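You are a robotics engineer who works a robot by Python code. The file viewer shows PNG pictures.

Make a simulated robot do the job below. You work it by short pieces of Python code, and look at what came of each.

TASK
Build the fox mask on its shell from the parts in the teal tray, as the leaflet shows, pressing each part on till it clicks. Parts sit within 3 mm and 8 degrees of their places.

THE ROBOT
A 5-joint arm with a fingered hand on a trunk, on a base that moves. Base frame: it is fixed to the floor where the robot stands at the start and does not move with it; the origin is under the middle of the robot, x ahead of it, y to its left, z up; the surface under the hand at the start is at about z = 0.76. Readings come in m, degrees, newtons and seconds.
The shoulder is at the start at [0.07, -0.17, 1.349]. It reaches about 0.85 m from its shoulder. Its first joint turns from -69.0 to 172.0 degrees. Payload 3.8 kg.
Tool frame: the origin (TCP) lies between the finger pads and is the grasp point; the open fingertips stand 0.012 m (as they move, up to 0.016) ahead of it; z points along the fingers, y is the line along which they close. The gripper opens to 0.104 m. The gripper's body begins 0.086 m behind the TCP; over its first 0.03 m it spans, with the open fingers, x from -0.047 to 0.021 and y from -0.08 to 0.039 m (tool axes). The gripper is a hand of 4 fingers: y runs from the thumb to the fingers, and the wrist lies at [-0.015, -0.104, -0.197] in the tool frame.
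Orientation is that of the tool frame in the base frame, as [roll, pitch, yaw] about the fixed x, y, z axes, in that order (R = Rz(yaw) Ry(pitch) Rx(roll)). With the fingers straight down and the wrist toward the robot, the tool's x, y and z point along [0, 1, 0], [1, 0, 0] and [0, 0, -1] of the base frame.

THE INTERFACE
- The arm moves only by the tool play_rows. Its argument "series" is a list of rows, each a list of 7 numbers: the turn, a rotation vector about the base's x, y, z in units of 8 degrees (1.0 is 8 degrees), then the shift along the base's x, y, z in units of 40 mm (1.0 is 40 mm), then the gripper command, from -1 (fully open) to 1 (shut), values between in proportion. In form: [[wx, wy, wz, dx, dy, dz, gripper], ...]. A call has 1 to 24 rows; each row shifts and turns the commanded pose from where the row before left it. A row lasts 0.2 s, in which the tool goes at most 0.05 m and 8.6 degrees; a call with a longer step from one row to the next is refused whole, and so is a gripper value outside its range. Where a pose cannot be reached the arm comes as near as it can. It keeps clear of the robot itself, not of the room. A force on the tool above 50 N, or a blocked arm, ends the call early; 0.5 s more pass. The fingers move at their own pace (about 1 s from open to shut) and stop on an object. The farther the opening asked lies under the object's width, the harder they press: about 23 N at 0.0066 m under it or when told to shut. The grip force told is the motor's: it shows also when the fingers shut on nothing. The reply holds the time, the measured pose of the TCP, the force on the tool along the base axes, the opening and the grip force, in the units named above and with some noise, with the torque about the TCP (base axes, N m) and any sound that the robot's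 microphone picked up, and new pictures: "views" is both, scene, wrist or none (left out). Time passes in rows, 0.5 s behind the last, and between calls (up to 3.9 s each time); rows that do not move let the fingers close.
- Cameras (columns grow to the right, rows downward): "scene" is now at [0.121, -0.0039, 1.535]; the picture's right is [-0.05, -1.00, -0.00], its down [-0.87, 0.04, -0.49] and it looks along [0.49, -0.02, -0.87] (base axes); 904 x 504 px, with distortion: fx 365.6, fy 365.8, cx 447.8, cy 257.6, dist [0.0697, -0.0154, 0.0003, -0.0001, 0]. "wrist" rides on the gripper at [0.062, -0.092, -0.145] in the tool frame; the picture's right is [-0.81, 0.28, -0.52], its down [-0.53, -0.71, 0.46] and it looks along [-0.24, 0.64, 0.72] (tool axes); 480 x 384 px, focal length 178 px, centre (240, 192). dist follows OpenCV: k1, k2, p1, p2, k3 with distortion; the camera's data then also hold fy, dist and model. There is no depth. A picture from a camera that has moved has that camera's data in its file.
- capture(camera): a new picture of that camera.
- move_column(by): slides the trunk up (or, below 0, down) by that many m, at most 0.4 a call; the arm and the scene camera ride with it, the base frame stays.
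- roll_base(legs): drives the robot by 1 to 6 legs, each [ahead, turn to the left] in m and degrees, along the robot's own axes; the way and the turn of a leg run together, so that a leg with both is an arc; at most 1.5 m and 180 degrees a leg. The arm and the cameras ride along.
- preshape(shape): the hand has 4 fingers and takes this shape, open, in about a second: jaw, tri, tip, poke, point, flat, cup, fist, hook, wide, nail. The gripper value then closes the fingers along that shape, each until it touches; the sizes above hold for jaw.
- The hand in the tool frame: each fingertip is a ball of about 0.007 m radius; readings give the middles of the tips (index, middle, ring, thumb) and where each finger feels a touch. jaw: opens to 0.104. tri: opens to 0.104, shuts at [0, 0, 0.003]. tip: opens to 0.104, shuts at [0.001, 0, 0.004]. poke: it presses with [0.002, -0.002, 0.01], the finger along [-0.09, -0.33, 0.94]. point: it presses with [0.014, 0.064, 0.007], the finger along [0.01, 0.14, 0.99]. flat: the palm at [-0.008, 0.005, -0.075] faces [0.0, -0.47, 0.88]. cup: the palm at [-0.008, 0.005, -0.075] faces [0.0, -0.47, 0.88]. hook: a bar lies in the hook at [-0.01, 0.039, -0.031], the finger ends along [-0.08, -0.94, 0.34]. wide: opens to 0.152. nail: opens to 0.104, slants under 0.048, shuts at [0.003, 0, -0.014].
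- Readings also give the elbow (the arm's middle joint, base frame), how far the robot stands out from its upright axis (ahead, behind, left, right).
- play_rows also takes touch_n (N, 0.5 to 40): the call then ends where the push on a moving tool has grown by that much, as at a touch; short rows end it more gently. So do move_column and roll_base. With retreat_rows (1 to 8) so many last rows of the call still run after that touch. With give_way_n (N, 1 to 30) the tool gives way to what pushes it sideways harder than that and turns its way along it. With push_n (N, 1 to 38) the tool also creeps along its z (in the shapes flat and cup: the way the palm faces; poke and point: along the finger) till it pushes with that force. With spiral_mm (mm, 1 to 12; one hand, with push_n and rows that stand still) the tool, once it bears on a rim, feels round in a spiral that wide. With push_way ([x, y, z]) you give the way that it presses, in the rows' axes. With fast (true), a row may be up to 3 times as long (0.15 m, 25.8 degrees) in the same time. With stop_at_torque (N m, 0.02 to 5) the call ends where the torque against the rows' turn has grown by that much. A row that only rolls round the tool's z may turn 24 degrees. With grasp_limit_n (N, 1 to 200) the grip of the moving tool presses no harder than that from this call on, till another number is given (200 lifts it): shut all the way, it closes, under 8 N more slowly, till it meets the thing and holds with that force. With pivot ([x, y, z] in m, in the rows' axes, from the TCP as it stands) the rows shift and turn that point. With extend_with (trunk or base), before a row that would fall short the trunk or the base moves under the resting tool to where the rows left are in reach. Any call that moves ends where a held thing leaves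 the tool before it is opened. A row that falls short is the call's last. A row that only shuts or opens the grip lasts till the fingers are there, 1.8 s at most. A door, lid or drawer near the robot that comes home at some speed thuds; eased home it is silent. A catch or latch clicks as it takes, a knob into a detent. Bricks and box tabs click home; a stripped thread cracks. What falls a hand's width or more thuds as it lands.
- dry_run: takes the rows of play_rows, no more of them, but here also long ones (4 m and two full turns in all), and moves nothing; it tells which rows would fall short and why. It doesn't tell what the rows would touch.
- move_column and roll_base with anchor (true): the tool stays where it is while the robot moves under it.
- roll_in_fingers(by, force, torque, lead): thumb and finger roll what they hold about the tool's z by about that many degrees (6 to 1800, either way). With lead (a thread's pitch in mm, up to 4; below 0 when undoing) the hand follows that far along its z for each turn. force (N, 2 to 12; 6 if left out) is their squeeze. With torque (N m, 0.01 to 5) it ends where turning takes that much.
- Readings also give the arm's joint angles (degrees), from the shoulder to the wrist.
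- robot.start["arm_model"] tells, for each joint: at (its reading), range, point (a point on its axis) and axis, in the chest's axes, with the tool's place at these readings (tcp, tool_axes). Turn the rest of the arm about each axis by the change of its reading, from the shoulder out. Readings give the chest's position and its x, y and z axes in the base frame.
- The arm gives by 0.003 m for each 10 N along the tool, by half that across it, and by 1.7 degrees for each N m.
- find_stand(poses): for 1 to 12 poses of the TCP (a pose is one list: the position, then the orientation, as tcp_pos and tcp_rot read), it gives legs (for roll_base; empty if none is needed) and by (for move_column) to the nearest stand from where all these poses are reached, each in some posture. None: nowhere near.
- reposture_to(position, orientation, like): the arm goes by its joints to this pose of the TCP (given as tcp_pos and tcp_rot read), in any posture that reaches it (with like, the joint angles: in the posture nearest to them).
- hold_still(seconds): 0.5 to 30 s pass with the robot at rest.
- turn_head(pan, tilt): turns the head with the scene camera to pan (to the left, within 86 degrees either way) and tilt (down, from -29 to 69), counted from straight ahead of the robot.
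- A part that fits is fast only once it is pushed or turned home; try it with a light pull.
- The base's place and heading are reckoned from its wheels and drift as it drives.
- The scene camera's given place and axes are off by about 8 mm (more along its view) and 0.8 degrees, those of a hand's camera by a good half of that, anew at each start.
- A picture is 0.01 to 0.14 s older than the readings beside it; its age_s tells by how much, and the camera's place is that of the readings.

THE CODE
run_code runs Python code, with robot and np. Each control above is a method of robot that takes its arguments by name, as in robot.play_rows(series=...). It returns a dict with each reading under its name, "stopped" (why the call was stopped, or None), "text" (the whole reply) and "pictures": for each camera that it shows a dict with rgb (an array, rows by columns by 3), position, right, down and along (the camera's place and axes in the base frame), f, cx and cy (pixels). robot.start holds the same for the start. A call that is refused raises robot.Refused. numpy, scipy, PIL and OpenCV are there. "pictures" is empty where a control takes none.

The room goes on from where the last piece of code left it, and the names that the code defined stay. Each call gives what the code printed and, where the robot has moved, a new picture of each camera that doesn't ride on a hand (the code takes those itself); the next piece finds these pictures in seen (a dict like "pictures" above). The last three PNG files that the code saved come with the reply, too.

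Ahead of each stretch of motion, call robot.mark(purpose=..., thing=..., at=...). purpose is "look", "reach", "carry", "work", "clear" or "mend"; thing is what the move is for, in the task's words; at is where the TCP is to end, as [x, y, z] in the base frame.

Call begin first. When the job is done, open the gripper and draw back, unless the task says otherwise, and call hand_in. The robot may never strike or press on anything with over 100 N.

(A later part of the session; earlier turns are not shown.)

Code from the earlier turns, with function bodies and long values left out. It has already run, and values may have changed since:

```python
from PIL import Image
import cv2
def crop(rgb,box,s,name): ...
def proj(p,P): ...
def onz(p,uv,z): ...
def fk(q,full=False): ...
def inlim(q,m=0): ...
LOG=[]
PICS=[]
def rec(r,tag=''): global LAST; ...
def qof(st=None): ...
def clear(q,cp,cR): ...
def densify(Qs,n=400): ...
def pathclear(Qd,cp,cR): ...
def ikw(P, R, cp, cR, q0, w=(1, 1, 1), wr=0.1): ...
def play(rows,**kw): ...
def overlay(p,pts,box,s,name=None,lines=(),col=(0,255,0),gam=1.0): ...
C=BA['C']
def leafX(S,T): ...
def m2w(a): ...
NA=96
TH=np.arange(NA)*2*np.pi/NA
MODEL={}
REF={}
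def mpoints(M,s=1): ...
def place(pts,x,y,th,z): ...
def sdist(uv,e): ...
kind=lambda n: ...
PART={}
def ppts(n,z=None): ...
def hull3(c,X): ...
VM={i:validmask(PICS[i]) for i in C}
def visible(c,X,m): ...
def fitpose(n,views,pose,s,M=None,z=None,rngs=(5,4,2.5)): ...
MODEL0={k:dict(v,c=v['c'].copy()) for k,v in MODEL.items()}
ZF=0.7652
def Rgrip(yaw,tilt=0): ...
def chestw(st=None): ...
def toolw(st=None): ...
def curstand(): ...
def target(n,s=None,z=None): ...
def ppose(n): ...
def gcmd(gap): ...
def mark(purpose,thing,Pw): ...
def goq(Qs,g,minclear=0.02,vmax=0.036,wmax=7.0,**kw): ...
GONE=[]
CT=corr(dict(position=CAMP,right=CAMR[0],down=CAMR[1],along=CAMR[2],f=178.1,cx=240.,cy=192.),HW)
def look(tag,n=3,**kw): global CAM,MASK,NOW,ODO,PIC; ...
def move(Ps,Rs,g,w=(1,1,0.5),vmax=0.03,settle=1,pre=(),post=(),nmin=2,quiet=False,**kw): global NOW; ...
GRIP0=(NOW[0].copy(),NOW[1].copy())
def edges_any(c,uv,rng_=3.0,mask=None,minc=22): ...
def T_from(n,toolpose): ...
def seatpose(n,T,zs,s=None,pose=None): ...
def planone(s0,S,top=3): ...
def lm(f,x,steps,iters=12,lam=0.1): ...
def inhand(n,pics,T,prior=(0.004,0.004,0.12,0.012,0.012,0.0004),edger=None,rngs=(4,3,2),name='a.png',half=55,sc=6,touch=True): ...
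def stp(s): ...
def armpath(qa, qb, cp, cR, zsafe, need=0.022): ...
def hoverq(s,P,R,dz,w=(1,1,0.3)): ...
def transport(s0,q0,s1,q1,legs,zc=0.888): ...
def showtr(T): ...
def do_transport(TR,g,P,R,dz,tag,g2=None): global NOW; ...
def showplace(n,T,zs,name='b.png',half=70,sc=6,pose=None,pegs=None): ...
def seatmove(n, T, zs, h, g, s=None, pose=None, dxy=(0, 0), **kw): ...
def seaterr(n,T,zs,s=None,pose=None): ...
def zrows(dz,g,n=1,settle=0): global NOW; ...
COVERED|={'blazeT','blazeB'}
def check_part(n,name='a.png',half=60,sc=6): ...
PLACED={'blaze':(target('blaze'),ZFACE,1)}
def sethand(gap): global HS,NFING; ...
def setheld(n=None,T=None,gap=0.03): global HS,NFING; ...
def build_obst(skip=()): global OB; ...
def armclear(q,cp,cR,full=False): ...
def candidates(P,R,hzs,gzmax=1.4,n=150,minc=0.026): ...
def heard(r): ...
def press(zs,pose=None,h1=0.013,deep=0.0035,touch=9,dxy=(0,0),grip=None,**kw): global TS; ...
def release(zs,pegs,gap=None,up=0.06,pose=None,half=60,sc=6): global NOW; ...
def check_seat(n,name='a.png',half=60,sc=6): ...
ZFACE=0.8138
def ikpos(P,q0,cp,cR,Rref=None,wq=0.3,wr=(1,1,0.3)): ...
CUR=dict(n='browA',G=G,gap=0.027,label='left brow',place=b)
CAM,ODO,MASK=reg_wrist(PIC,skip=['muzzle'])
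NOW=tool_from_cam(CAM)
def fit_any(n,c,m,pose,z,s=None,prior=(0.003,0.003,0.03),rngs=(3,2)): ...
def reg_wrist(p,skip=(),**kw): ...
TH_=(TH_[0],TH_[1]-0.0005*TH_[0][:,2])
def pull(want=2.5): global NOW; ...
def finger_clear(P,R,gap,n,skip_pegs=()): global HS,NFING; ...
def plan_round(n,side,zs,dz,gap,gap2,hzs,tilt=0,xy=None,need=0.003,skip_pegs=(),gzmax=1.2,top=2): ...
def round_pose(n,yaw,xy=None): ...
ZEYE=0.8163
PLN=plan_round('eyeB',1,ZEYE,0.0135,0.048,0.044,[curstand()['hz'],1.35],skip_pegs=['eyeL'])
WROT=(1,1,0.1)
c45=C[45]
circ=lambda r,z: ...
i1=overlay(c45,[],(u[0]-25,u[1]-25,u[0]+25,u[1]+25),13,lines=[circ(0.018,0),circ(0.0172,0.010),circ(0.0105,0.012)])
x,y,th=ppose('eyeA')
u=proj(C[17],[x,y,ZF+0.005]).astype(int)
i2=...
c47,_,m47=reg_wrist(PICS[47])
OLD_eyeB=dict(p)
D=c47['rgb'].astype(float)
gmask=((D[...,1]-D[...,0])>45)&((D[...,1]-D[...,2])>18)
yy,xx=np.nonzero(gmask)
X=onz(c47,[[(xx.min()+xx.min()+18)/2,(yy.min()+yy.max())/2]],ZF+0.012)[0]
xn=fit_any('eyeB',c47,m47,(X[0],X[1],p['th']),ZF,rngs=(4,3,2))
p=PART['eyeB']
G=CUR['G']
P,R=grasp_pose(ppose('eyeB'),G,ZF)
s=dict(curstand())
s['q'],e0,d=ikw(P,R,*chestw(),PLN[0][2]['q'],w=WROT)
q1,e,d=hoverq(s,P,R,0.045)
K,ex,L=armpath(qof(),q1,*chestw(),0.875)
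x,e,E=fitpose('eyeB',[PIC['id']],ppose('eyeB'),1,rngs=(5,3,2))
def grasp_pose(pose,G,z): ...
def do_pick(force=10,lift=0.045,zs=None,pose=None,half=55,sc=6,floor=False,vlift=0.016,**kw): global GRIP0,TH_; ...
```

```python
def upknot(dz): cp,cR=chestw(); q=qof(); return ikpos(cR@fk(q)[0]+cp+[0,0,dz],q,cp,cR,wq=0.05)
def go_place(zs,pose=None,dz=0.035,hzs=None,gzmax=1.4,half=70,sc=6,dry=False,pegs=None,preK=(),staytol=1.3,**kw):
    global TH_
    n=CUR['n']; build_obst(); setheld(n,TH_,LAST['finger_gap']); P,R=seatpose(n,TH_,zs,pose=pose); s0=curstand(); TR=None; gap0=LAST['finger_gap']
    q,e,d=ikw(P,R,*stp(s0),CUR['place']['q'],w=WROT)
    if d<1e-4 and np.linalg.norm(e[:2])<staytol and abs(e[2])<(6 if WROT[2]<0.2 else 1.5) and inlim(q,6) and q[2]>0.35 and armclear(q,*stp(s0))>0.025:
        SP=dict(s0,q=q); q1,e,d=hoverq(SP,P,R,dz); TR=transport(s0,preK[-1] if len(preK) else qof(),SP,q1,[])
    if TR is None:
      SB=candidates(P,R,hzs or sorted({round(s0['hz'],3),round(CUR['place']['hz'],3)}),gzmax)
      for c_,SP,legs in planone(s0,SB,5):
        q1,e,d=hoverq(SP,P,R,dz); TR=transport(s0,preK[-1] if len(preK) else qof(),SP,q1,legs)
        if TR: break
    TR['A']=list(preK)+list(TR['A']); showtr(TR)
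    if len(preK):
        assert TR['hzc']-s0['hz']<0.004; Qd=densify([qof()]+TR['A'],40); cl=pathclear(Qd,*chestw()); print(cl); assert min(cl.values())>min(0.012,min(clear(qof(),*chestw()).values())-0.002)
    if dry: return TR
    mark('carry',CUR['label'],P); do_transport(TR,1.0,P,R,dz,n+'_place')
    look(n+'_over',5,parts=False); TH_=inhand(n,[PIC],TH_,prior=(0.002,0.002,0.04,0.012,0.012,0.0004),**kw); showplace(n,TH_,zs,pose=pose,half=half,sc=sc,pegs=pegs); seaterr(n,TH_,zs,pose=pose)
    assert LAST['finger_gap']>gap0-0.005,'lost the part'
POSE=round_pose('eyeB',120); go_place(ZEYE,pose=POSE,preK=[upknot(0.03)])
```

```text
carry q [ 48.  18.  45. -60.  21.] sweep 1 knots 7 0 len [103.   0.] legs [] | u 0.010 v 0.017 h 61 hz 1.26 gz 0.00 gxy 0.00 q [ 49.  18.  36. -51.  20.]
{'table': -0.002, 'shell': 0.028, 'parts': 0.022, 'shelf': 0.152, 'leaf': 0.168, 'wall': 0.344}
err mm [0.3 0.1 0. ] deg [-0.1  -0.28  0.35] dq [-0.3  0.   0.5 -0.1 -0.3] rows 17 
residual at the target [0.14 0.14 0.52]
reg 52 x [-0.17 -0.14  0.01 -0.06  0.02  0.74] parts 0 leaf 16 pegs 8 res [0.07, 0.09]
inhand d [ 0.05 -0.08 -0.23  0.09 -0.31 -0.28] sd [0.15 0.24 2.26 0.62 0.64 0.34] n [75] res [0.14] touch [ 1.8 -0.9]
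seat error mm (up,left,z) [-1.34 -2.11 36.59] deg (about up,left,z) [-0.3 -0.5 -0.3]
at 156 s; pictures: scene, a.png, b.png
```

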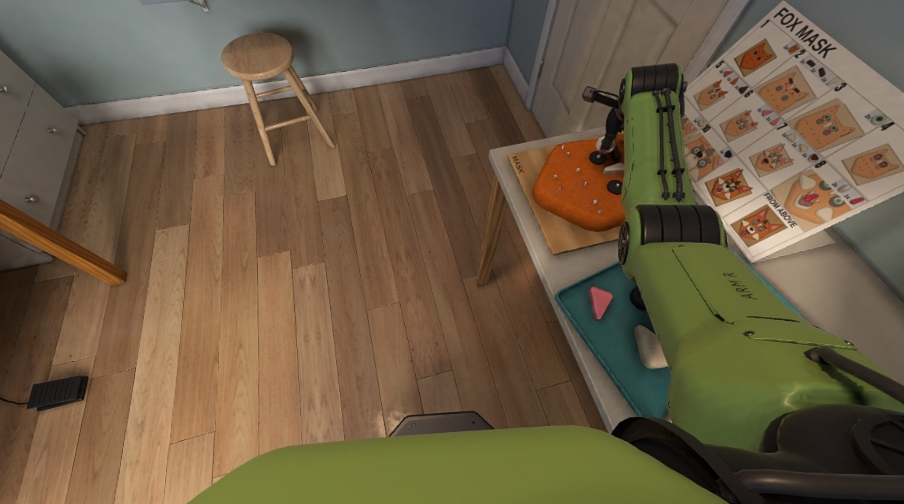

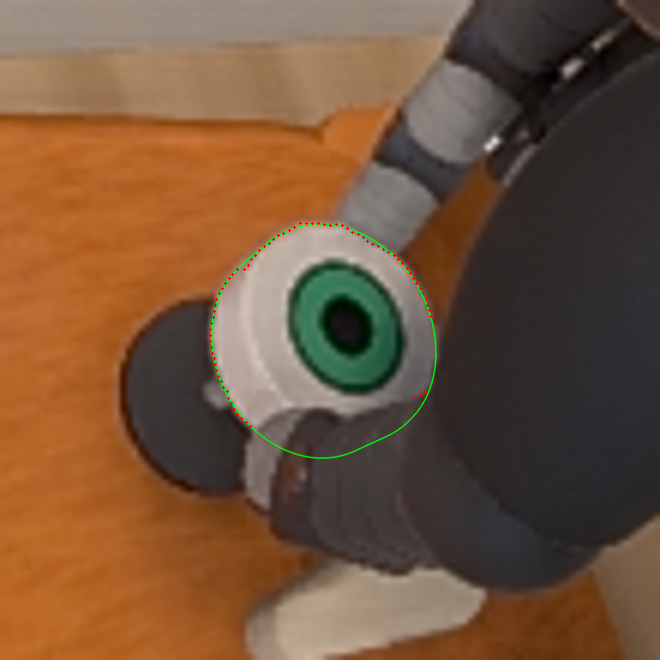

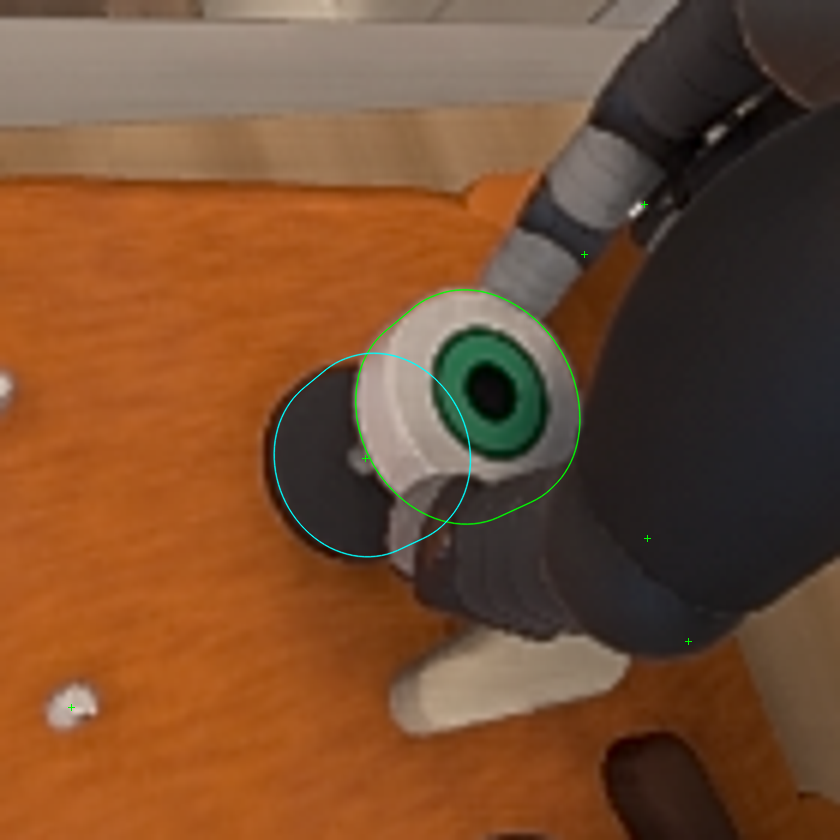

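```python
for i in (27,35,43,48):
    C[i],_,VM[i]=reg_wrist(PICS[i],parts=False,verbose=False)
def discpts(x): return m2w(np.vstack([np.c_[x[0]+x[2]*np.cos(TH),x[1]+x[2]*np.sin(TH),np.full(NA,z)] for z in(ZFACE,x[3])]))
for sg in(1,-1):
    x=np.array([-0.0022,0.0437*sg,0.019,0.8163]); V=[i for i in(6,8,15,23,27,35,43,48) if visible(C[i],discpts(x),VM[i])]
    for rg in(2.5,1.5):
        E={i:edges_any(C[i],proj(C[i],discpts(x)),rg,VM[i]) for i in V}
        def f(x): r=np.concatenate([sdist(proj(C[i],discpts(x)),e) for i,e in E.items() if len(e)])/0.3; return np.sign(r)*np.sqrt(np.log1p(r*r))
        x,r,sd=lm(f,x,1e-4)
    print(V,x*1e3)
    if sg==1: EYEL=x
    else: EYER=x
REF['eye']=REF['ring']=np.array([(EYEL[0]+EYER[0])/2,(EYEL[1]-EYER[1])/2]); POSE=(*m2w([EYEL[0],EYEL[1],0])[:2],POSE[2])
if press(ZEYE,pose=POSE,name='b.png') and pull(): release(ZEYE,{'eyeL'},pose=POSE)
```

```text
[6, 8, 15, 23, 27, 35, 43, 48] [ -2.4322  44.0412  18.9281 817.8043]
[6, 8, 15, 27, 35, 43, 48] [ -2.2724 -43.773   18.9032 817.5987]
move res [0.01 0.   0.46] reading-plan mm [1.2 1.9 1.8] F [-0.4, -2.5, 4.7] gap 0.0318 6.3 |  {'touch': [[0.0001, 0.0174, 0.0043], None, None, [0.0012, -0.0187, 0.0036]], "joints allow a turn about the tool's z of": [0.0, 0.0]}
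reg 53 x [-0.52  0.59 -0.07 -0.06  0.01  0.92] parts 0 leaf 9 pegs 7 res [0.09, 0.15]
inhand d [ 0.84  0.11  0.04  1.32 -2.08  0.09] sd [0.17 0.28 2.81 1.16 1.29 0.42] n [73] res [0.15] touch [ 0.7 -0.3]
seat error mm (up,left,z) [ 0.91  0.45 -0.14] deg (about up,left,z) [-0.2 -2.3  0.2]
at 159 s; pictures: scene, b.png
```

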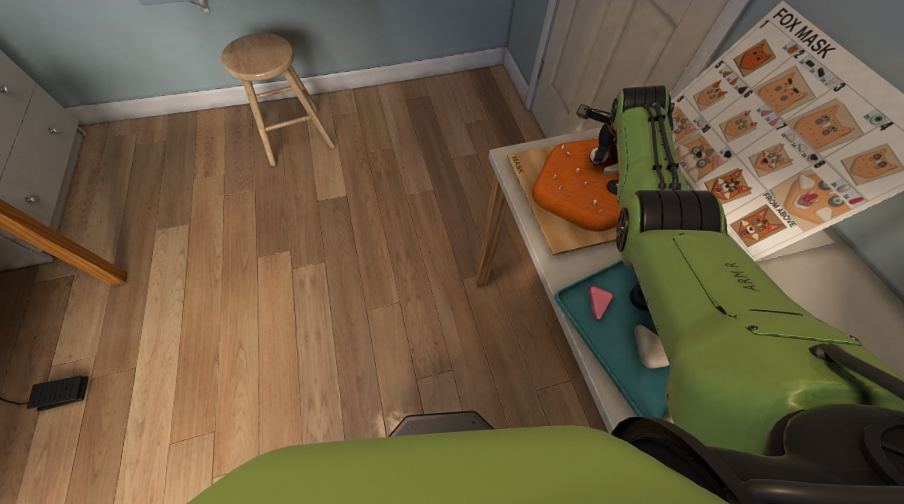

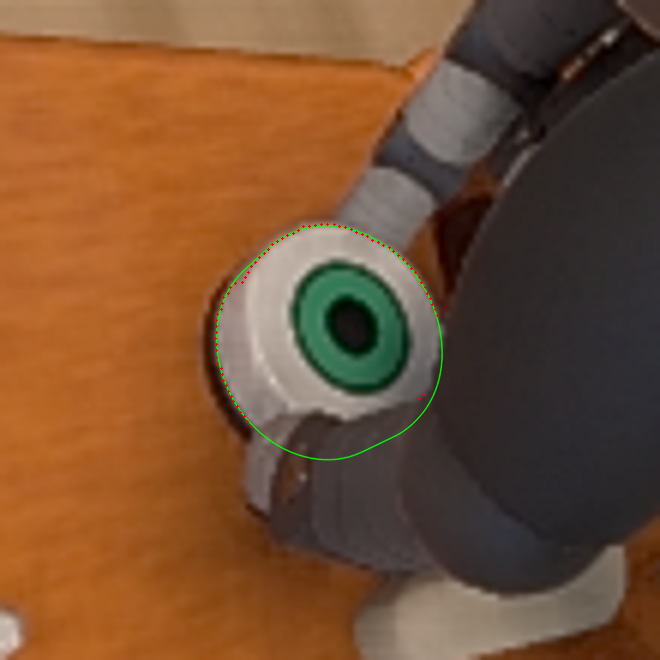

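```python
def press_more(dz=0.003,touch=7,grip=None,n=4):
    r=play(zrows(-dz,1.0,n,2),touch_n=touch,**({'grasp_limit_n':grip} if grip else {})); print('more',r.get('mean force',r['ft_force']),r['finger_gap'],r.get('touch'),'heard:',heard(r),r['stopped'] or ''); return 'snap' in heard(r) or 'click' in heard(r)
ok=press_more(0.003,grip=9)
look('eyeB_seat2',3,parts=False); TS=inhand('eyeB',[PIC],TS,prior=(0.002,0.002,0.05,0.03,0.03,0.0007),name='b.png'); seaterr('eyeB',TS,ZEYE,pose=POSE)
if ok and pull(): release(ZEYE,{'eyeL'},pose=POSE)
```

```text
more [-1.63, -1.88, 6.62] 0.0326 [[-0.0004, 0.0158, 0.0033], None, None, [0.0009, -0.0201, 0.0028]] heard:  
reg 54 x [-0.35  0.13 -0.04 -0.04  0.01  1.25] parts 0 leaf 9 pegs 7 res [0.15, 0.12]
inhand d [ 0.04 -0.52 -0.08  0.45 -1.31  0.6 ] sd [0.18 0.32 2.81 1.23 1.35 0.54] n [71] res [0.14] touch [-0.4  0.5]
seat error mm (up,left,z) [ 1.35  0.54 -0.72] deg (about up,left,z) [-0.7 -3.7  0.2]
at 160 s; pictures: scene, b.png
```

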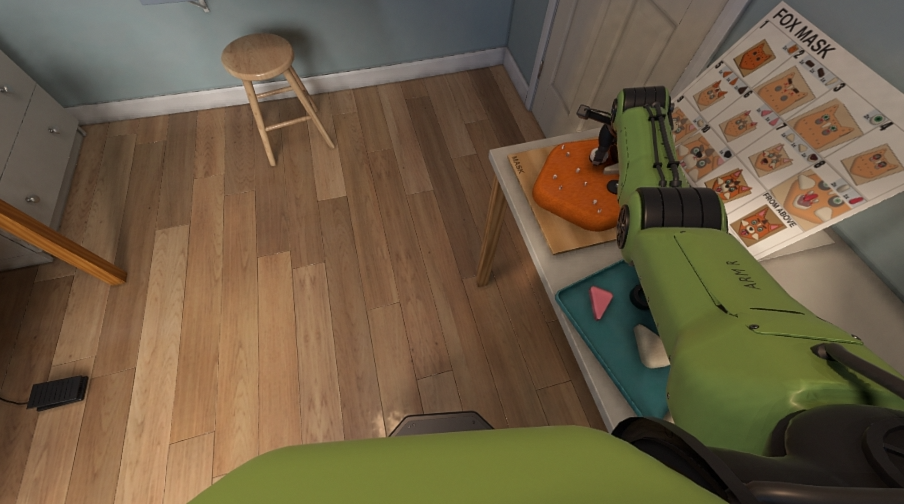

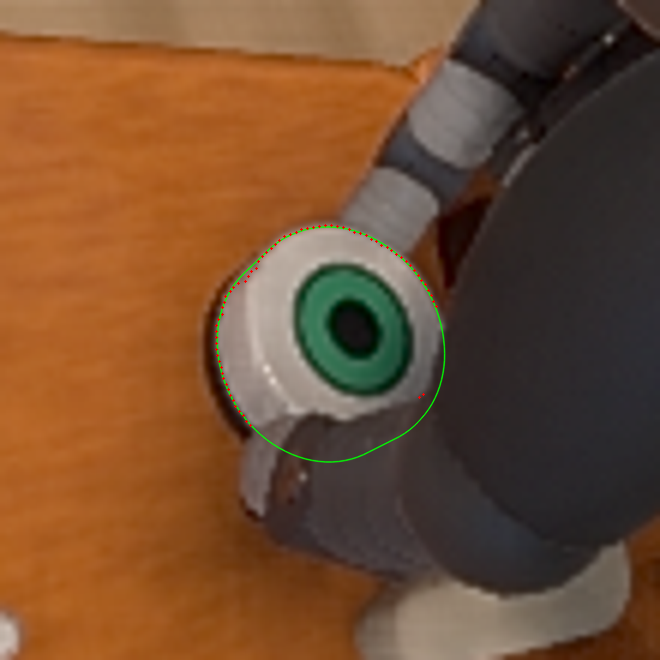

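```python
ok=press_more(0.004,touch=7,grip=12); print(LAST['tcp_pos'],LAST['fingertips'])
look('eyeB_seat3',3,parts=False); TS=inhand('eyeB',[PIC],TS,prior=(0.002,0.002,0.05,0.03,0.03,0.0007),name='b.png'); seaterr('eyeB',TS,ZEYE,pose=POSE); print('tool above face',(NOW[0][2]-ZFACE)*1e3)
if ok and pull(): release(ZEYE,{'eyeL'},pose=POSE)
```

```text
more [-1.89, -3.85, 12.39] 0.032 [[-0.0007, 0.017, 0.0042], None, None, [-0.0005, -0.0203, 0.0037]] heard:  
[0.7048, 0.4325, 0.8255] [[0.0003, 0.0212, 0.0039], [-0.0074, -0.0022, -0.0589], [-0.0253, -0.0037, -0.0656], [0.0001, -0.0247, 0.0025]]
reg 55 x [ 0.21 -0.52  0.14  0.02  0.01  0.37] parts 0 leaf 9 pegs 6 res [0.19, 0.11]
inhand d [ 0.77  0.56  0.26  0.39 -0.76  0.69] sd [0.17 0.32 2.79 1.23 1.34 0.53] n [69] res [0.11] touch [0.2 1.2]
seat error mm (up,left,z) [ 1.58  0.68 -0.72] deg (about up,left,z) [-0.9 -4.6  1. ]
tool above face 12.783229586371792
at 161 s; pictures: scene, b.png
```

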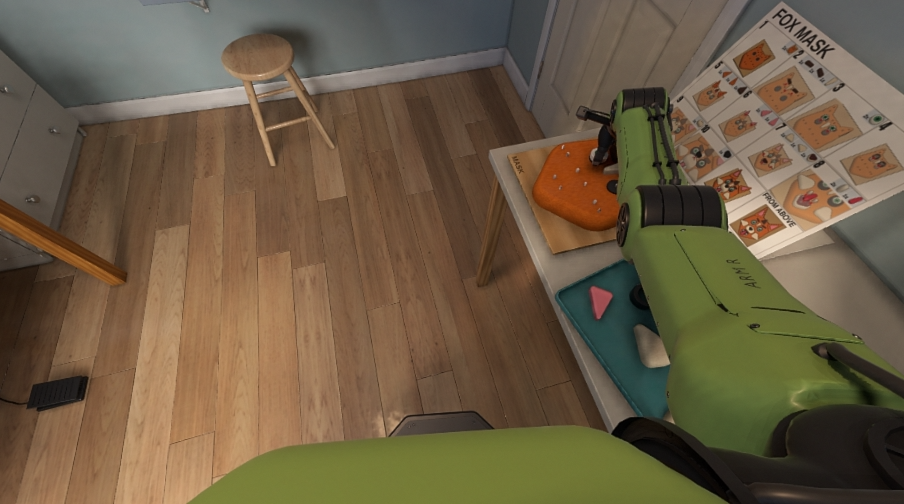

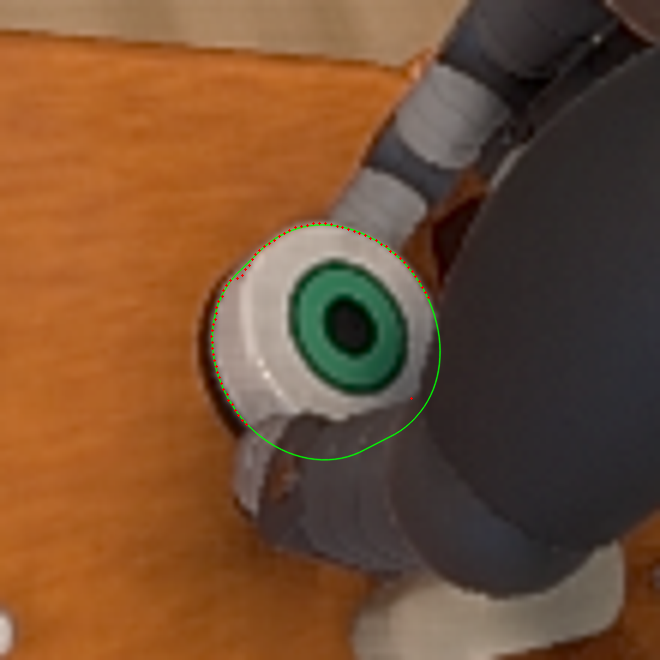

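```python
print([ (l.get('time_s'),l.get('heard'),l.get('ft_force')) for l in LOG[-6:]])
for dz in (0.006,0.002,0.0015):
    r=play(zrows(dz,1.0,2,3),grasp_limit_n=7); print(dz,r.get('mean force'),r['tcp_pos'],r['finger_gap'],heard(r),r['stopped'])
    if r['mean force'][2]<-1.5: break
look('eyeB_pull',3,parts=False); T3=inhand('eyeB',[PIC],TH_,prior=(0.002,0.002,0.05,0.012,0.012,0.001),name='b.png'); seaterr('eyeB',T3,ZEYE,pose=POSE); print('tool above face',(NOW[0][2]-ZFACE)*1e3)
```

```text
[(150.6, None, [-0.1, 0.7, 0.5]), (152.1, None, [-0.4, -0.2, -0.1]), (155.8, None, [-0.5, 0.2, -0.1]), (158.6, None, [-0.4, -2.5, 4.7]), (160.0, None, [-1.9, -1.7, 6.3]), (161.4, None, [-2.2, -3.6, 11.9])]
0.006 [-1.04, -0.69, 4.55] [0.7036, 0.4325, 0.8254] 0.0318  None
0.002 [-0.52, 0.15, 2.65] [0.7035, 0.4324, 0.8256] 0.0317  None
0.0015 [-0.95, 1.02, 1.37] [0.7051, 0.4313, 0.8261] 0.0314  None
reg 56 x [-0.49 -0.87 -0.1  -0.02 -0.02  0.79] parts 0 leaf 9 pegs 7 res [0.1, 0.11]
inhand d [ 0.39 -0.    0.06  0.26 -0.43  1.06] sd [0.19 0.38 2.81 0.63 0.66 0.57] n [68] res [0.14] touch [-0.  -0.3]
seat error mm (up,left,z) [0.4  0.3  0.49] deg (about up,left,z) [-0.1 -0.5  0.4]
tool above face 14.38634898775426
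at 165 s; pictures: scene, b.png
```

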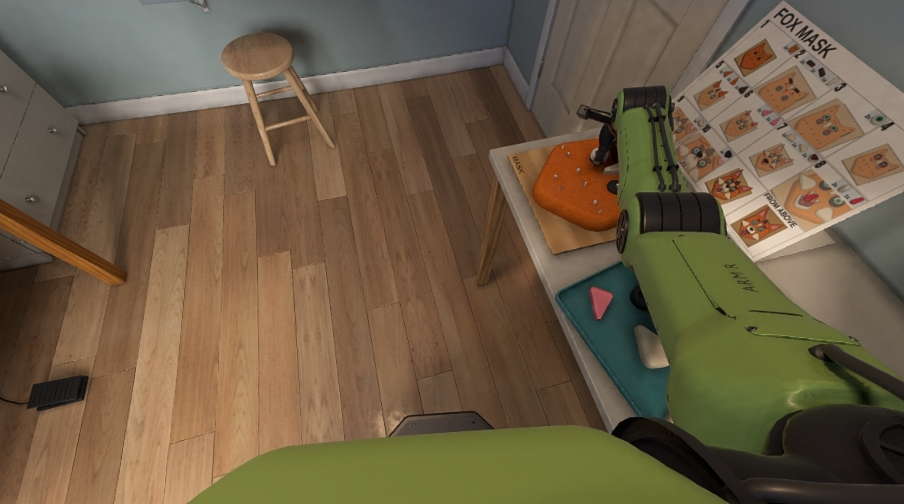

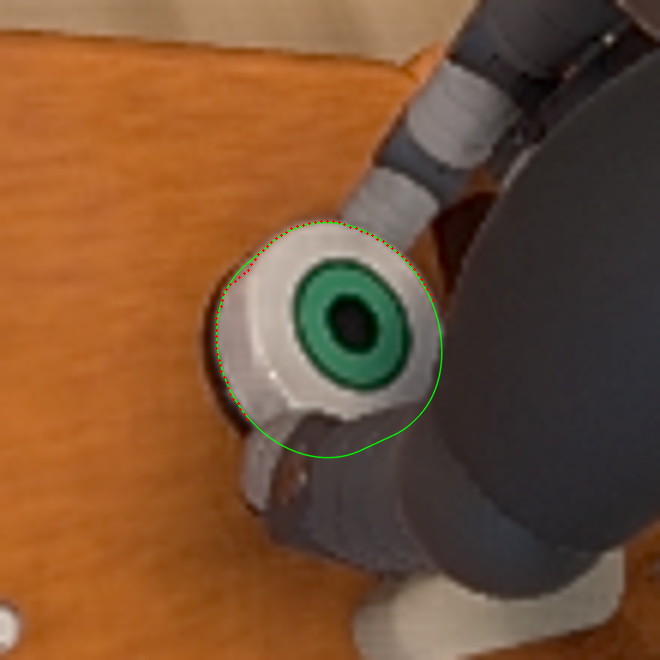

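```python
for dz in (0.0025,0.0015,0.0015):
    r=play(zrows(dz,1.0,2,3)); print(dz,r.get('mean force'),r['tcp_pos'],r['finger_gap'],heard(r),r['stopped'])
    if r['mean force'][2]<-1.5: break
look('eyeB_pull2',3,parts=False); T3=inhand('eyeB',[PIC],TH_,prior=(0.002,0.002,0.05,0.012,0.012,0.001),name='b.png'); seaterr('eyeB',T3,ZEYE,pose=POSE); print('tool above face',(NOW[0][2]-ZFACE)*1e3)
```

```text
0.0025 [-0.69, 0.52, -0.19] [0.7044, 0.4296, 0.8273] 0.0323  None
0.0015 [-0.7, 0.37, -0.37] [0.7047, 0.4313, 0.8302] 0.0322  None
0.0015 [-0.3, 0.16, -0.72] [0.7054, 0.431, 0.8306] 0.0322  None
reg 57 x [-0.82  1.33  0.05 -0.01  0.04  0.36] parts 0 leaf 10 pegs 7 res [0.13, 0.13]
inhand d [ 0.4   0.31  0.05  0.08 -0.36  0.62] sd [0.19 0.37 2.81 0.63 0.65 0.55] n [71] res [0.15] touch [ 0.2 -0.3]
seat error mm (up,left,z) [0.76 0.48 4.77] deg (about up,left,z) [-0.2 -0.4  0.3]
tool above face 19.109089852629157
at 168 s; pictures: scene, b.png
```

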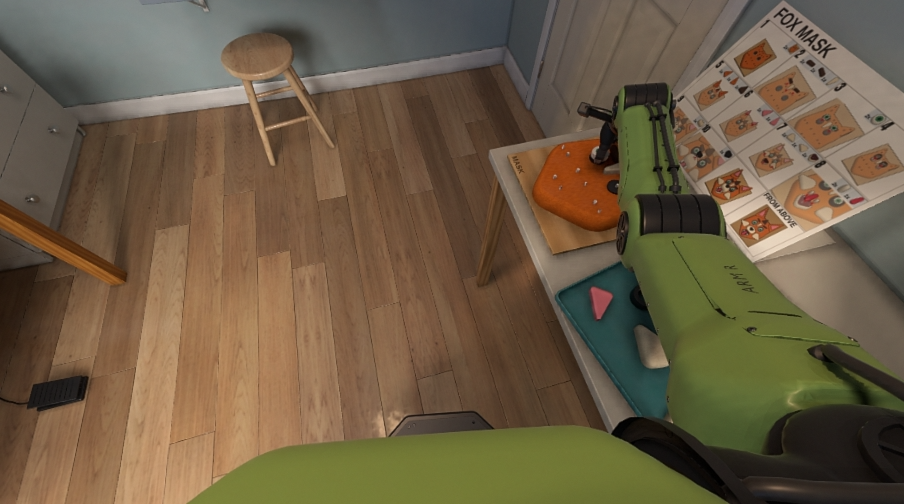

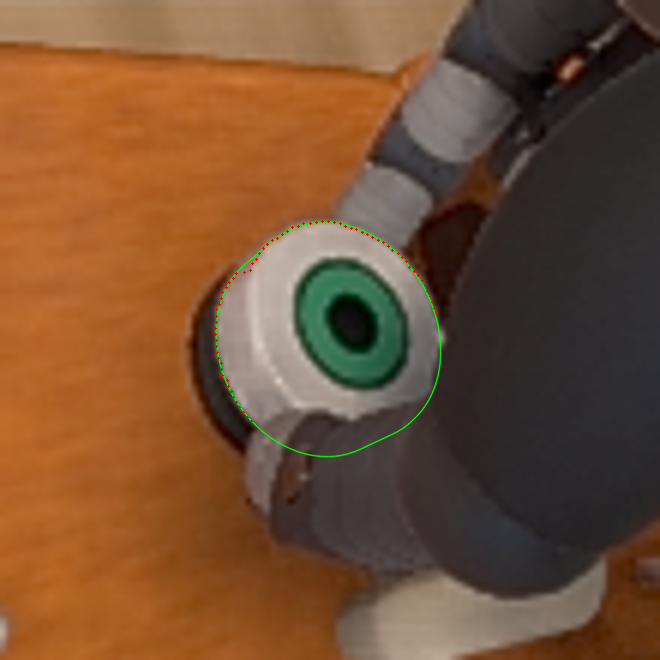

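```python
TH_=T3; mark('mend','left eye',seatpose('eyeB',TH_,ZEYE,pose=POSE)[0])
r=seatmove('eyeB',TH_,ZEYE,0.02,1.0,pose=POSE,vmax=0.008)
look('eyeB_over2',5,parts=False); TH_=inhand('eyeB',[PIC],TH_,prior=(0.002,0.002,0.04,0.012,0.012,0.0005)); seaterr('eyeB',TH_,ZEYE,pose=POSE)
ok=press(ZEYE,pose=POSE,deep=0.005,touch=10,name='b.png'); print(ok)
```

```text
move res [-0.01 -0.01 -0.97] reading-plan mm [-1.9  0.6 -0.4] F [-0.6, 0.5, -0.1] gap 0.0323 7.1 |  {'touch': [[0.0, 0.0189, 0.0042], None, None, [0.0015, -0.0191, 0.0033]], "joints allow a turn about the tool's z of": [0.0, 0.0]}
reg 58 x [ 1.56 -1.26  0.03 -0.01  0.06  0.76] parts 0 leaf 12 pegs 7 res [0.12, 0.11]
inhand d [-0.31  0.25  0.07  0.07 -0.35 -0.02] sd [0.15 0.27 2.27 0.62 0.64 0.4 ] n [73] res [0.16] touch [1.7 0.5]
seat error mm (up,left,z) [-0.39 -0.72 19.3 ] deg (about up,left,z) [-0.2 -0.3 -1. ]
move res [-0.01 -0.01 -0.56] reading-plan mm [1.6 0.3 3.5] F [-1.7, -1.7, 4.5] gap 0.0326 7.1 |  {'touch': [[-0.0002, 0.017, 0.0033], None, None, [0.0014, -0.0197, 0.0028]], "joints allow a turn about the tool's z of": [0.0, 0.0]}
reg 59 x [-1.05  0.28  0.07 -0.03  0.04  0.2 ] parts 0 leaf 11 pegs 7 res [0.14, 0.08]
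inhand d [ 0.35 -0.3  -0.1   1.32 -2.5   0.43] sd [0.16 0.28 2.81 1.17 1.34 0.42] n [71] res [0.13] touch [0.1 0.8]
seat error mm (up,left,z) [ 0.9   0.76 -0.56] deg (about up,left,z) [-0.5 -2.7 -0.7]
False
at 171 s; pictures: scene, a.png, b.png
```

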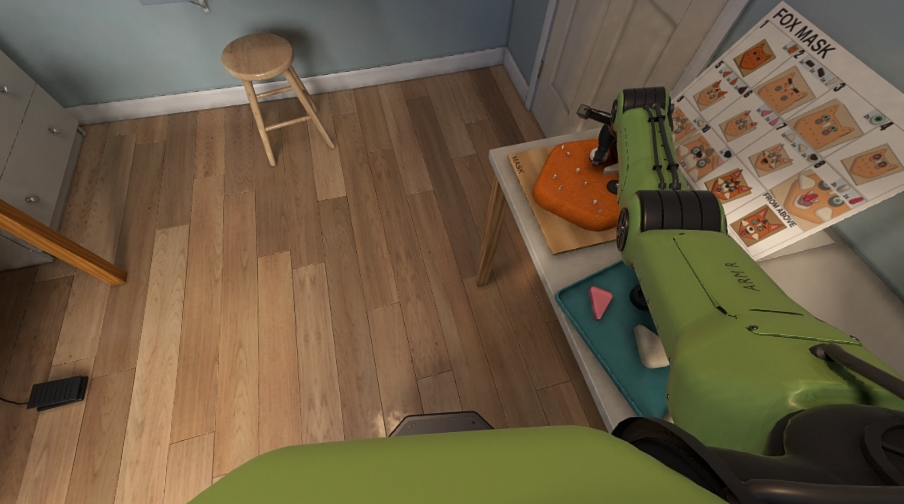

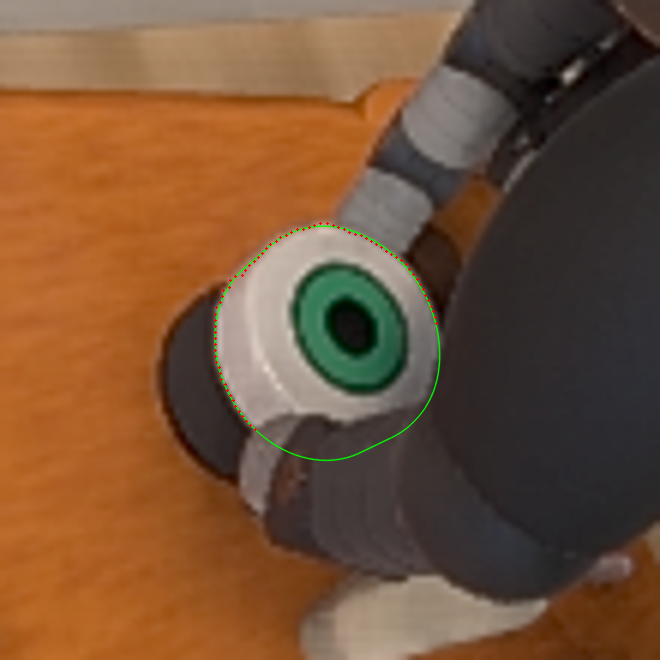

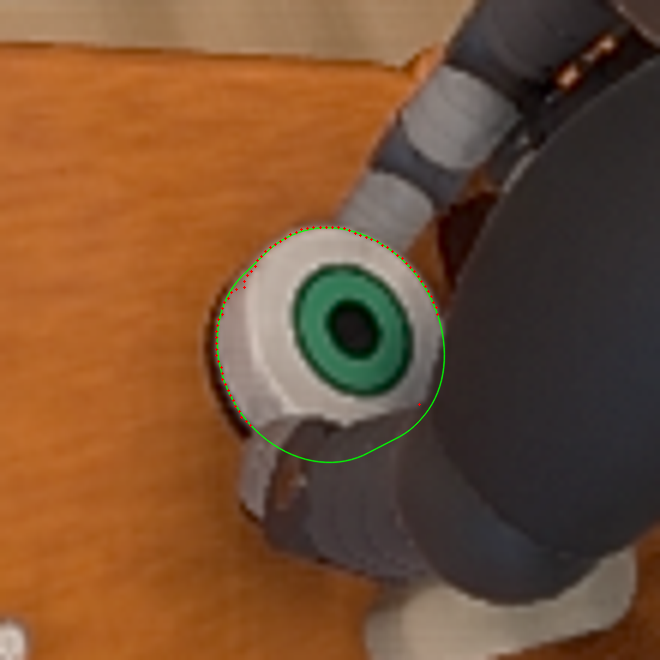

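```python
r=play(zrows(0.003,1.0,1,0)+[[0]*6+[gcmd(0.043)]]); print(r['ft_force'],r['finger_gap'],heard(r)); NOW=toolw()
r=move([NOW[0]+[0,0,0.026]],[NOW[1]],gcmd(0.043),vmax=0.015,settle=0); look('eyeB_free',6,parts=False)
def eyefit(c,m,sg,name='a.png'):
    E0=EYEL if sg==1 else EYER; u=proj(c,m2w([E0[0],E0[1],0.82])).astype(int)
    cir=lambda r,z:m2w(np.c_[E0[0]+r*np.cos(TH),E0[1]+r*np.sin(TH),np.full(NA,z)])
    return overlay(c,[],(u[0]-30,u[1]-30,u[0]+30,u[1]+30),13,name,lines=[cir(0.0185,0.8135),cir(0.018,0.8165),cir(0.0112,0.8165+0.0128)],gam=0.7)
eyefit(CAM,MASK,1);
```

```text
[-0.6, -0.5, -0.4] 0.0427 
move res [-0.01 -0.01 -0.95] reading-plan mm [-1.  -0.2  0.6] F [-0.2, -0.2, -0.2] gap 0.0428 0.1 |  {"joints allow a turn about the tool's z of": [0.0, 0.0]}
reg 60 x [ 0.54  0.11 -0.04 -0.01  0.04  0.64] parts 0 leaf 14 pegs 7 res [0.12, 0.11]
at 174 s; pictures: scene, a.png
```

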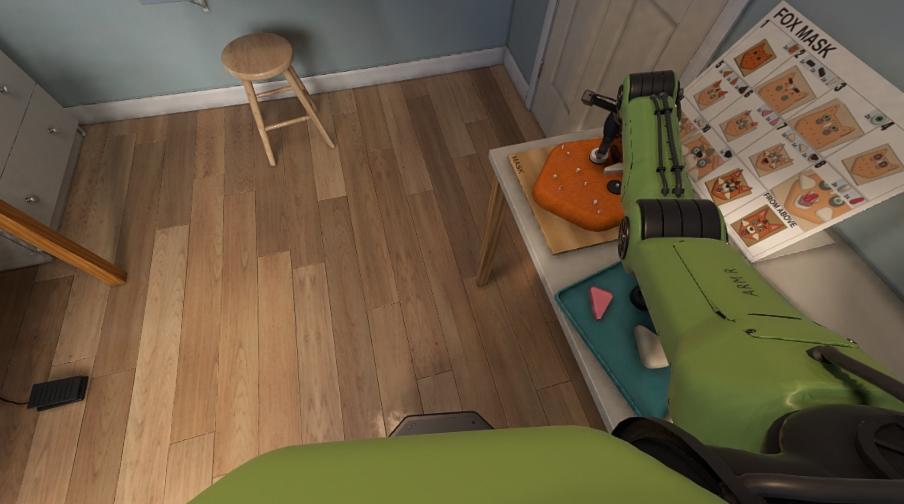

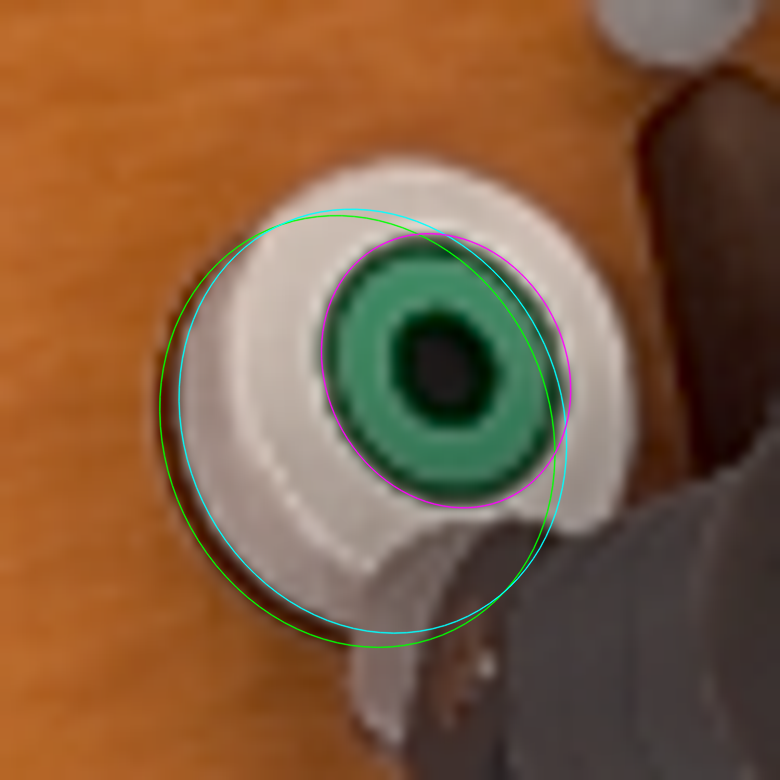

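```python
def toppress(Xtop,label,fmax=20,w=None):
    global NOW
    R=NOW[1]; P=Xtop+[0,0,0.012]-(R@[0.0008,0,0.004])*[1,1,0]; mark('work',label,P)
    r=play([[0]*6+[gcmd(0.002)]]); print('gap',r['finger_gap'])
    r=move([P+[0,0,0.005],P-[0,0,0.006]],[R,R],gcmd(0.002),vmax=0.003,touch_n=3,settle=0,w=w); print('contact at top z',r['tcp_pos'][2]-0.012)
    if 'snap' in heard(r): return True
    for k in range(6):
        f=r.get('mean force',r['ft_force'])[2]
        if f>fmax-2.5: break
        r=play(zrows(-min(0.005,(fmax-f)/1800),gcmd(0.002),4,2),touch_n=14); print(r.get('mean force',r['ft_force']),r['tcp_pos'][2],heard(r),r['stopped'] or '',r.get('touch'))
        if heard(r): return True
    return False
print((NOW[0][2]-0.012-0.8293)*1e3)
ok=toppress(m2w([EYEL[0],EYEL[1],0.8293]),'left eye'); print(ok)
```

```text
11.47323921027732
gap 0.0
move res [0.   0.   0.36] reading-plan mm [0.3 1.5 5.7] F [-0.3, 0.1, 0.7] gap 0.0 7.4 | stopped in row 8: the force on the tool changed by as much as was asked; the commanded pose now lies on the row's line, as far along as the tool got {"joints allow a turn about the tool's z of": [0.0, 0.0], 'stopped in row 8': "the force on the tool changed by as much as was asked; the commanded pose now lies on the row's line, as far along as the tool got"}
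contact at top z 0.829
[-0.56, -0.99, 7.89] 0.8393   [None, None, None, [0.0026, -0.0103, 0.0101]]
[-2.02, -2.04, 14.09] 0.8395   [None, None, None, [0.0014, -0.011, 0.011]]
[-2.13, -2.81, 18.45] 0.8395   [None, None, None, [0.0009, -0.0109, 0.0118]]
False
at 185 s; pictures: scene
```

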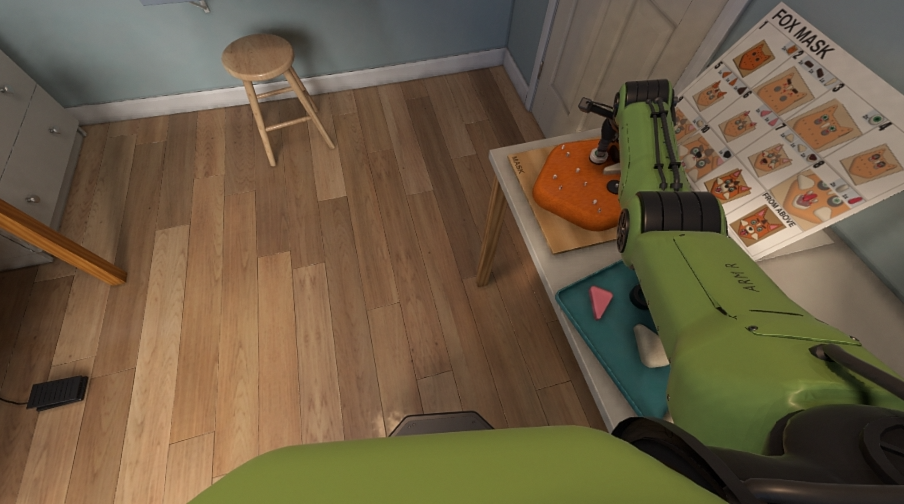

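```python
mark('clear','left eye',toolw()[0]+[0,0,0.045]); NOW=toolw()
r=move([NOW[0]+[0,0,0.057]],[NOW[1]],[gcmd(0.002),gcmd(0.047)],vmax=0.015,settle=0); look('eyeB_done',4,parts=False)
COVERED.add('eyeL'); PLACED['eyeB']=(POSE,ZEYE,1); build_obst(); check_seat('eyeB',name=None)
for i in (12,15,41,43):
    if i not in C: C[i],_,VM[i]=reg_wrist(PICS[i],parts=False,verbose=False)
def leaffuse2(s,t,res,use):
    S,T=np.meshgrid(np.arange(s[0],s[1],res),np.arange(t[1],t[0],-res)); X=leafX(S,T); acc=0;ws=0
    for i in use:
        uv=proj(C[i],X).astype(np.float32); im=cv2.remap(PICS[i]['rgb'],uv[...,0],uv[...,1],cv2.INTER_LANCZOS4).astype(np.float32); m=cv2.remap(VM[i],uv[...,0],uv[...,1],cv2.INTER_NEAREST).astype(np.float32)
        if m.mean()<0.2: continue
        sc=np.minimum(np.linalg.norm(np.gradient(uv,axis=0),axis=-1),np.linalg.norm(np.gradient(uv,axis=1),axis=-1))/res/1000; print(i,round(float(sc[m>0].mean()),2),end='; ')
        w=cv2.GaussianBlur(cv2.erode(m,np.ones((25,25))),(0,0),5)*m*sc**4; im*=210/np.percentile(im[m>0],90,axis=0); acc=acc+im*w[...,None]; ws=ws+w
    return np.clip(acc/(ws[...,None]+1e-12),0,255).astype(np.uint8)
Image.fromarray(leaffuse2((0.225,0.43),(0.19,0.28),0.00014,(6,8,10,12,15,35,41,43))).save('a.png')
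crop((255*(PICS[37]['rgb']/255.)**0.5).astype(np.uint8),(165,265,250,355),9,'b.png')
```

```text
move res [-0.02 -0.02 -1.68] reading-plan mm [  1.3  -2.3 -13.2] F [-0.2, 0.1, -0.1] gap 0.0418 0.0 |  {"joints allow a turn about the tool's z of": [0.0, 0.0]}
reg 61 x [-2.03  0.76  0.01 -0.05  0.04  0.54] parts 0 leaf 22 pegs 7 res [0.08, 0.17]
eyeB seated off by (up,left) mm [-0.12 -0.15] deg -1.0 edges 79
6 0.46; 8 0.64; 10 0.72; 12 0.8; 15 0.42; 35 0.52; 41 0.51; 43 0.47;
at 187 s; pictures: scene, a.png, b.png
```

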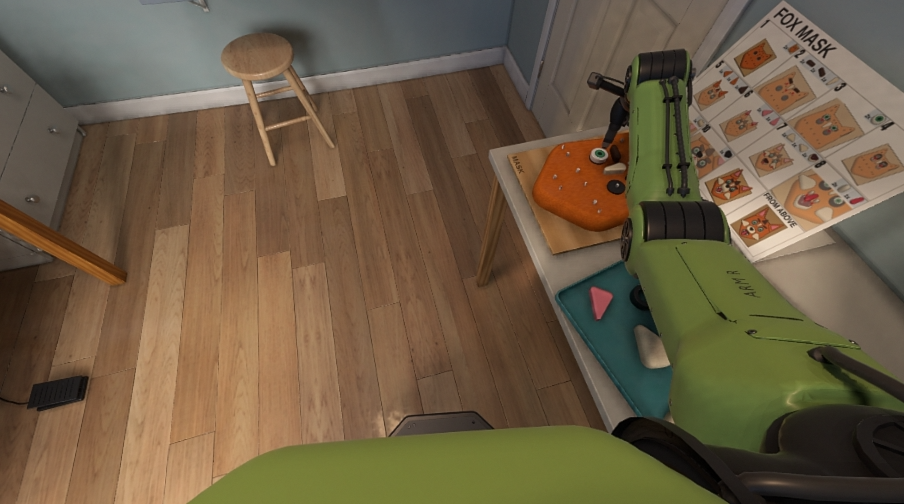

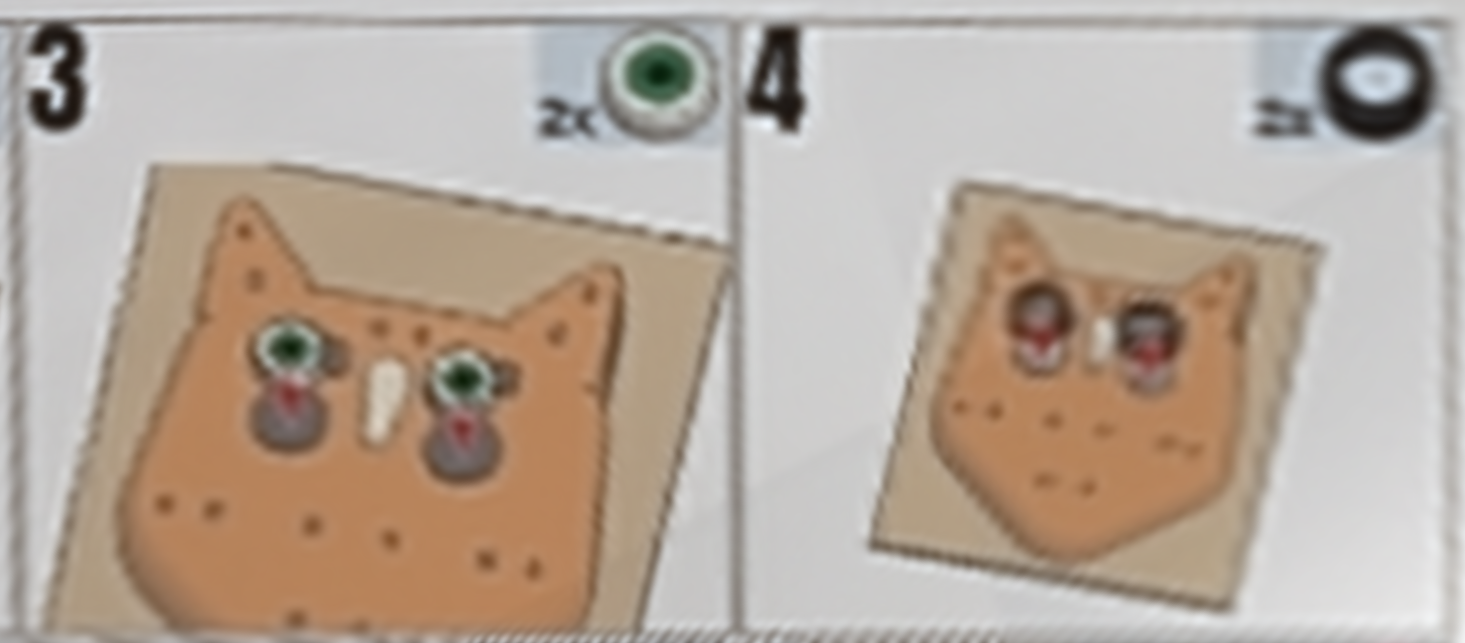

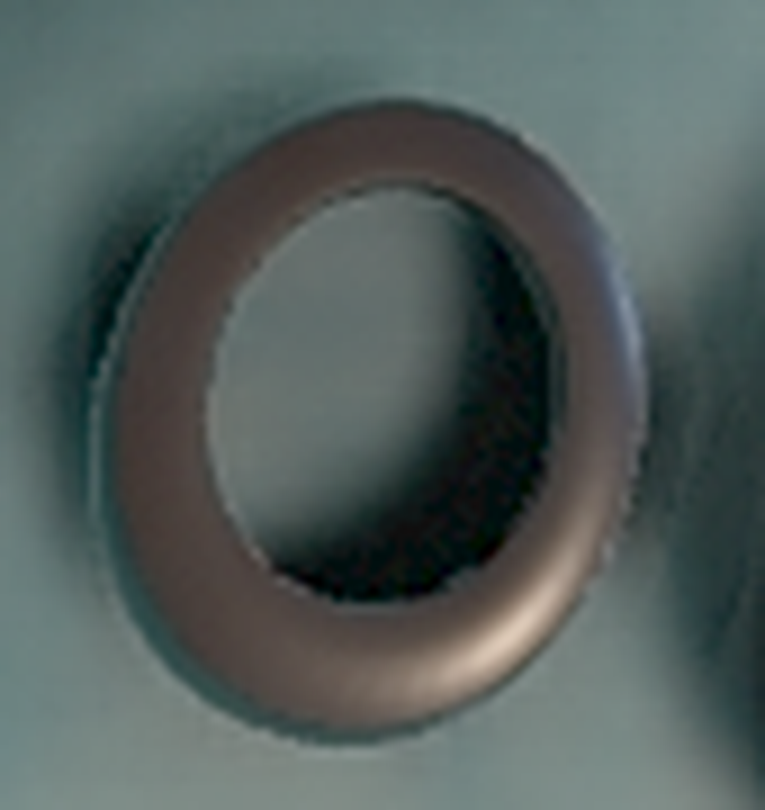

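```python
ZEYE=0.8165
PLN=plan_round('eyeA',-1,ZEYE,0.012,0.047,0.043,[curstand()['hz'],1.33],skip_pegs=['eyeR'],top=3)
```

```text
pick yaws [-10, 0, 10, 20, 30] place yaws [(10, 6), (20, 12), (30, 8), (40, 4), (120, 4)]
0.55 
   pick  yaw 20 0.009 u 0.010 v 0.031 h 52 hz 1.26 gz 0.82 gxy 1.80 q [ 20.  38.  60. -95. 104.] [[0.02, -8.82]] 
   place yaw 120 0.004 u -0.010 v -0.030 h 55 hz 1.26 gz 0.22 gxy 1.07 q [ 45.  15.  44. -55.  18.] [[-0.06, 3.0]]
0.58 
   pick  yaw 0 0.013 u 0.010 v 0.016 h 55 hz 1.26 gz 0.95 gxy 2.58 q [ 31.  38.  42. -98. 117.] [[0.0, -5.82]] 
   place yaw 120 0.004 u 0.010 v 0.016 h 52 hz 1.26 gz 0.20 gxy 1.18 q [ 35.  13.  64. -64.  18.] [[0.0, -3.0]]
0.7 
   pick  yaw 10 0.014 u 0.010 v 0.038 h 52 hz 1.26 gz 0.79 gxy 1.95 q [ 23.  38.  55. -98. 110.] [[0.04, 6.01], [-0.02, -14.83]] 
   place yaw 120 0.004 u 0.010 v 0.045 h 49 hz 1.26 gz 0.18 gxy 1.23 q [ 32.  11.  70. -66.  16.] [[0.01, -3.0]]
at 187 s; pictures: none, as the robot has not moved
```

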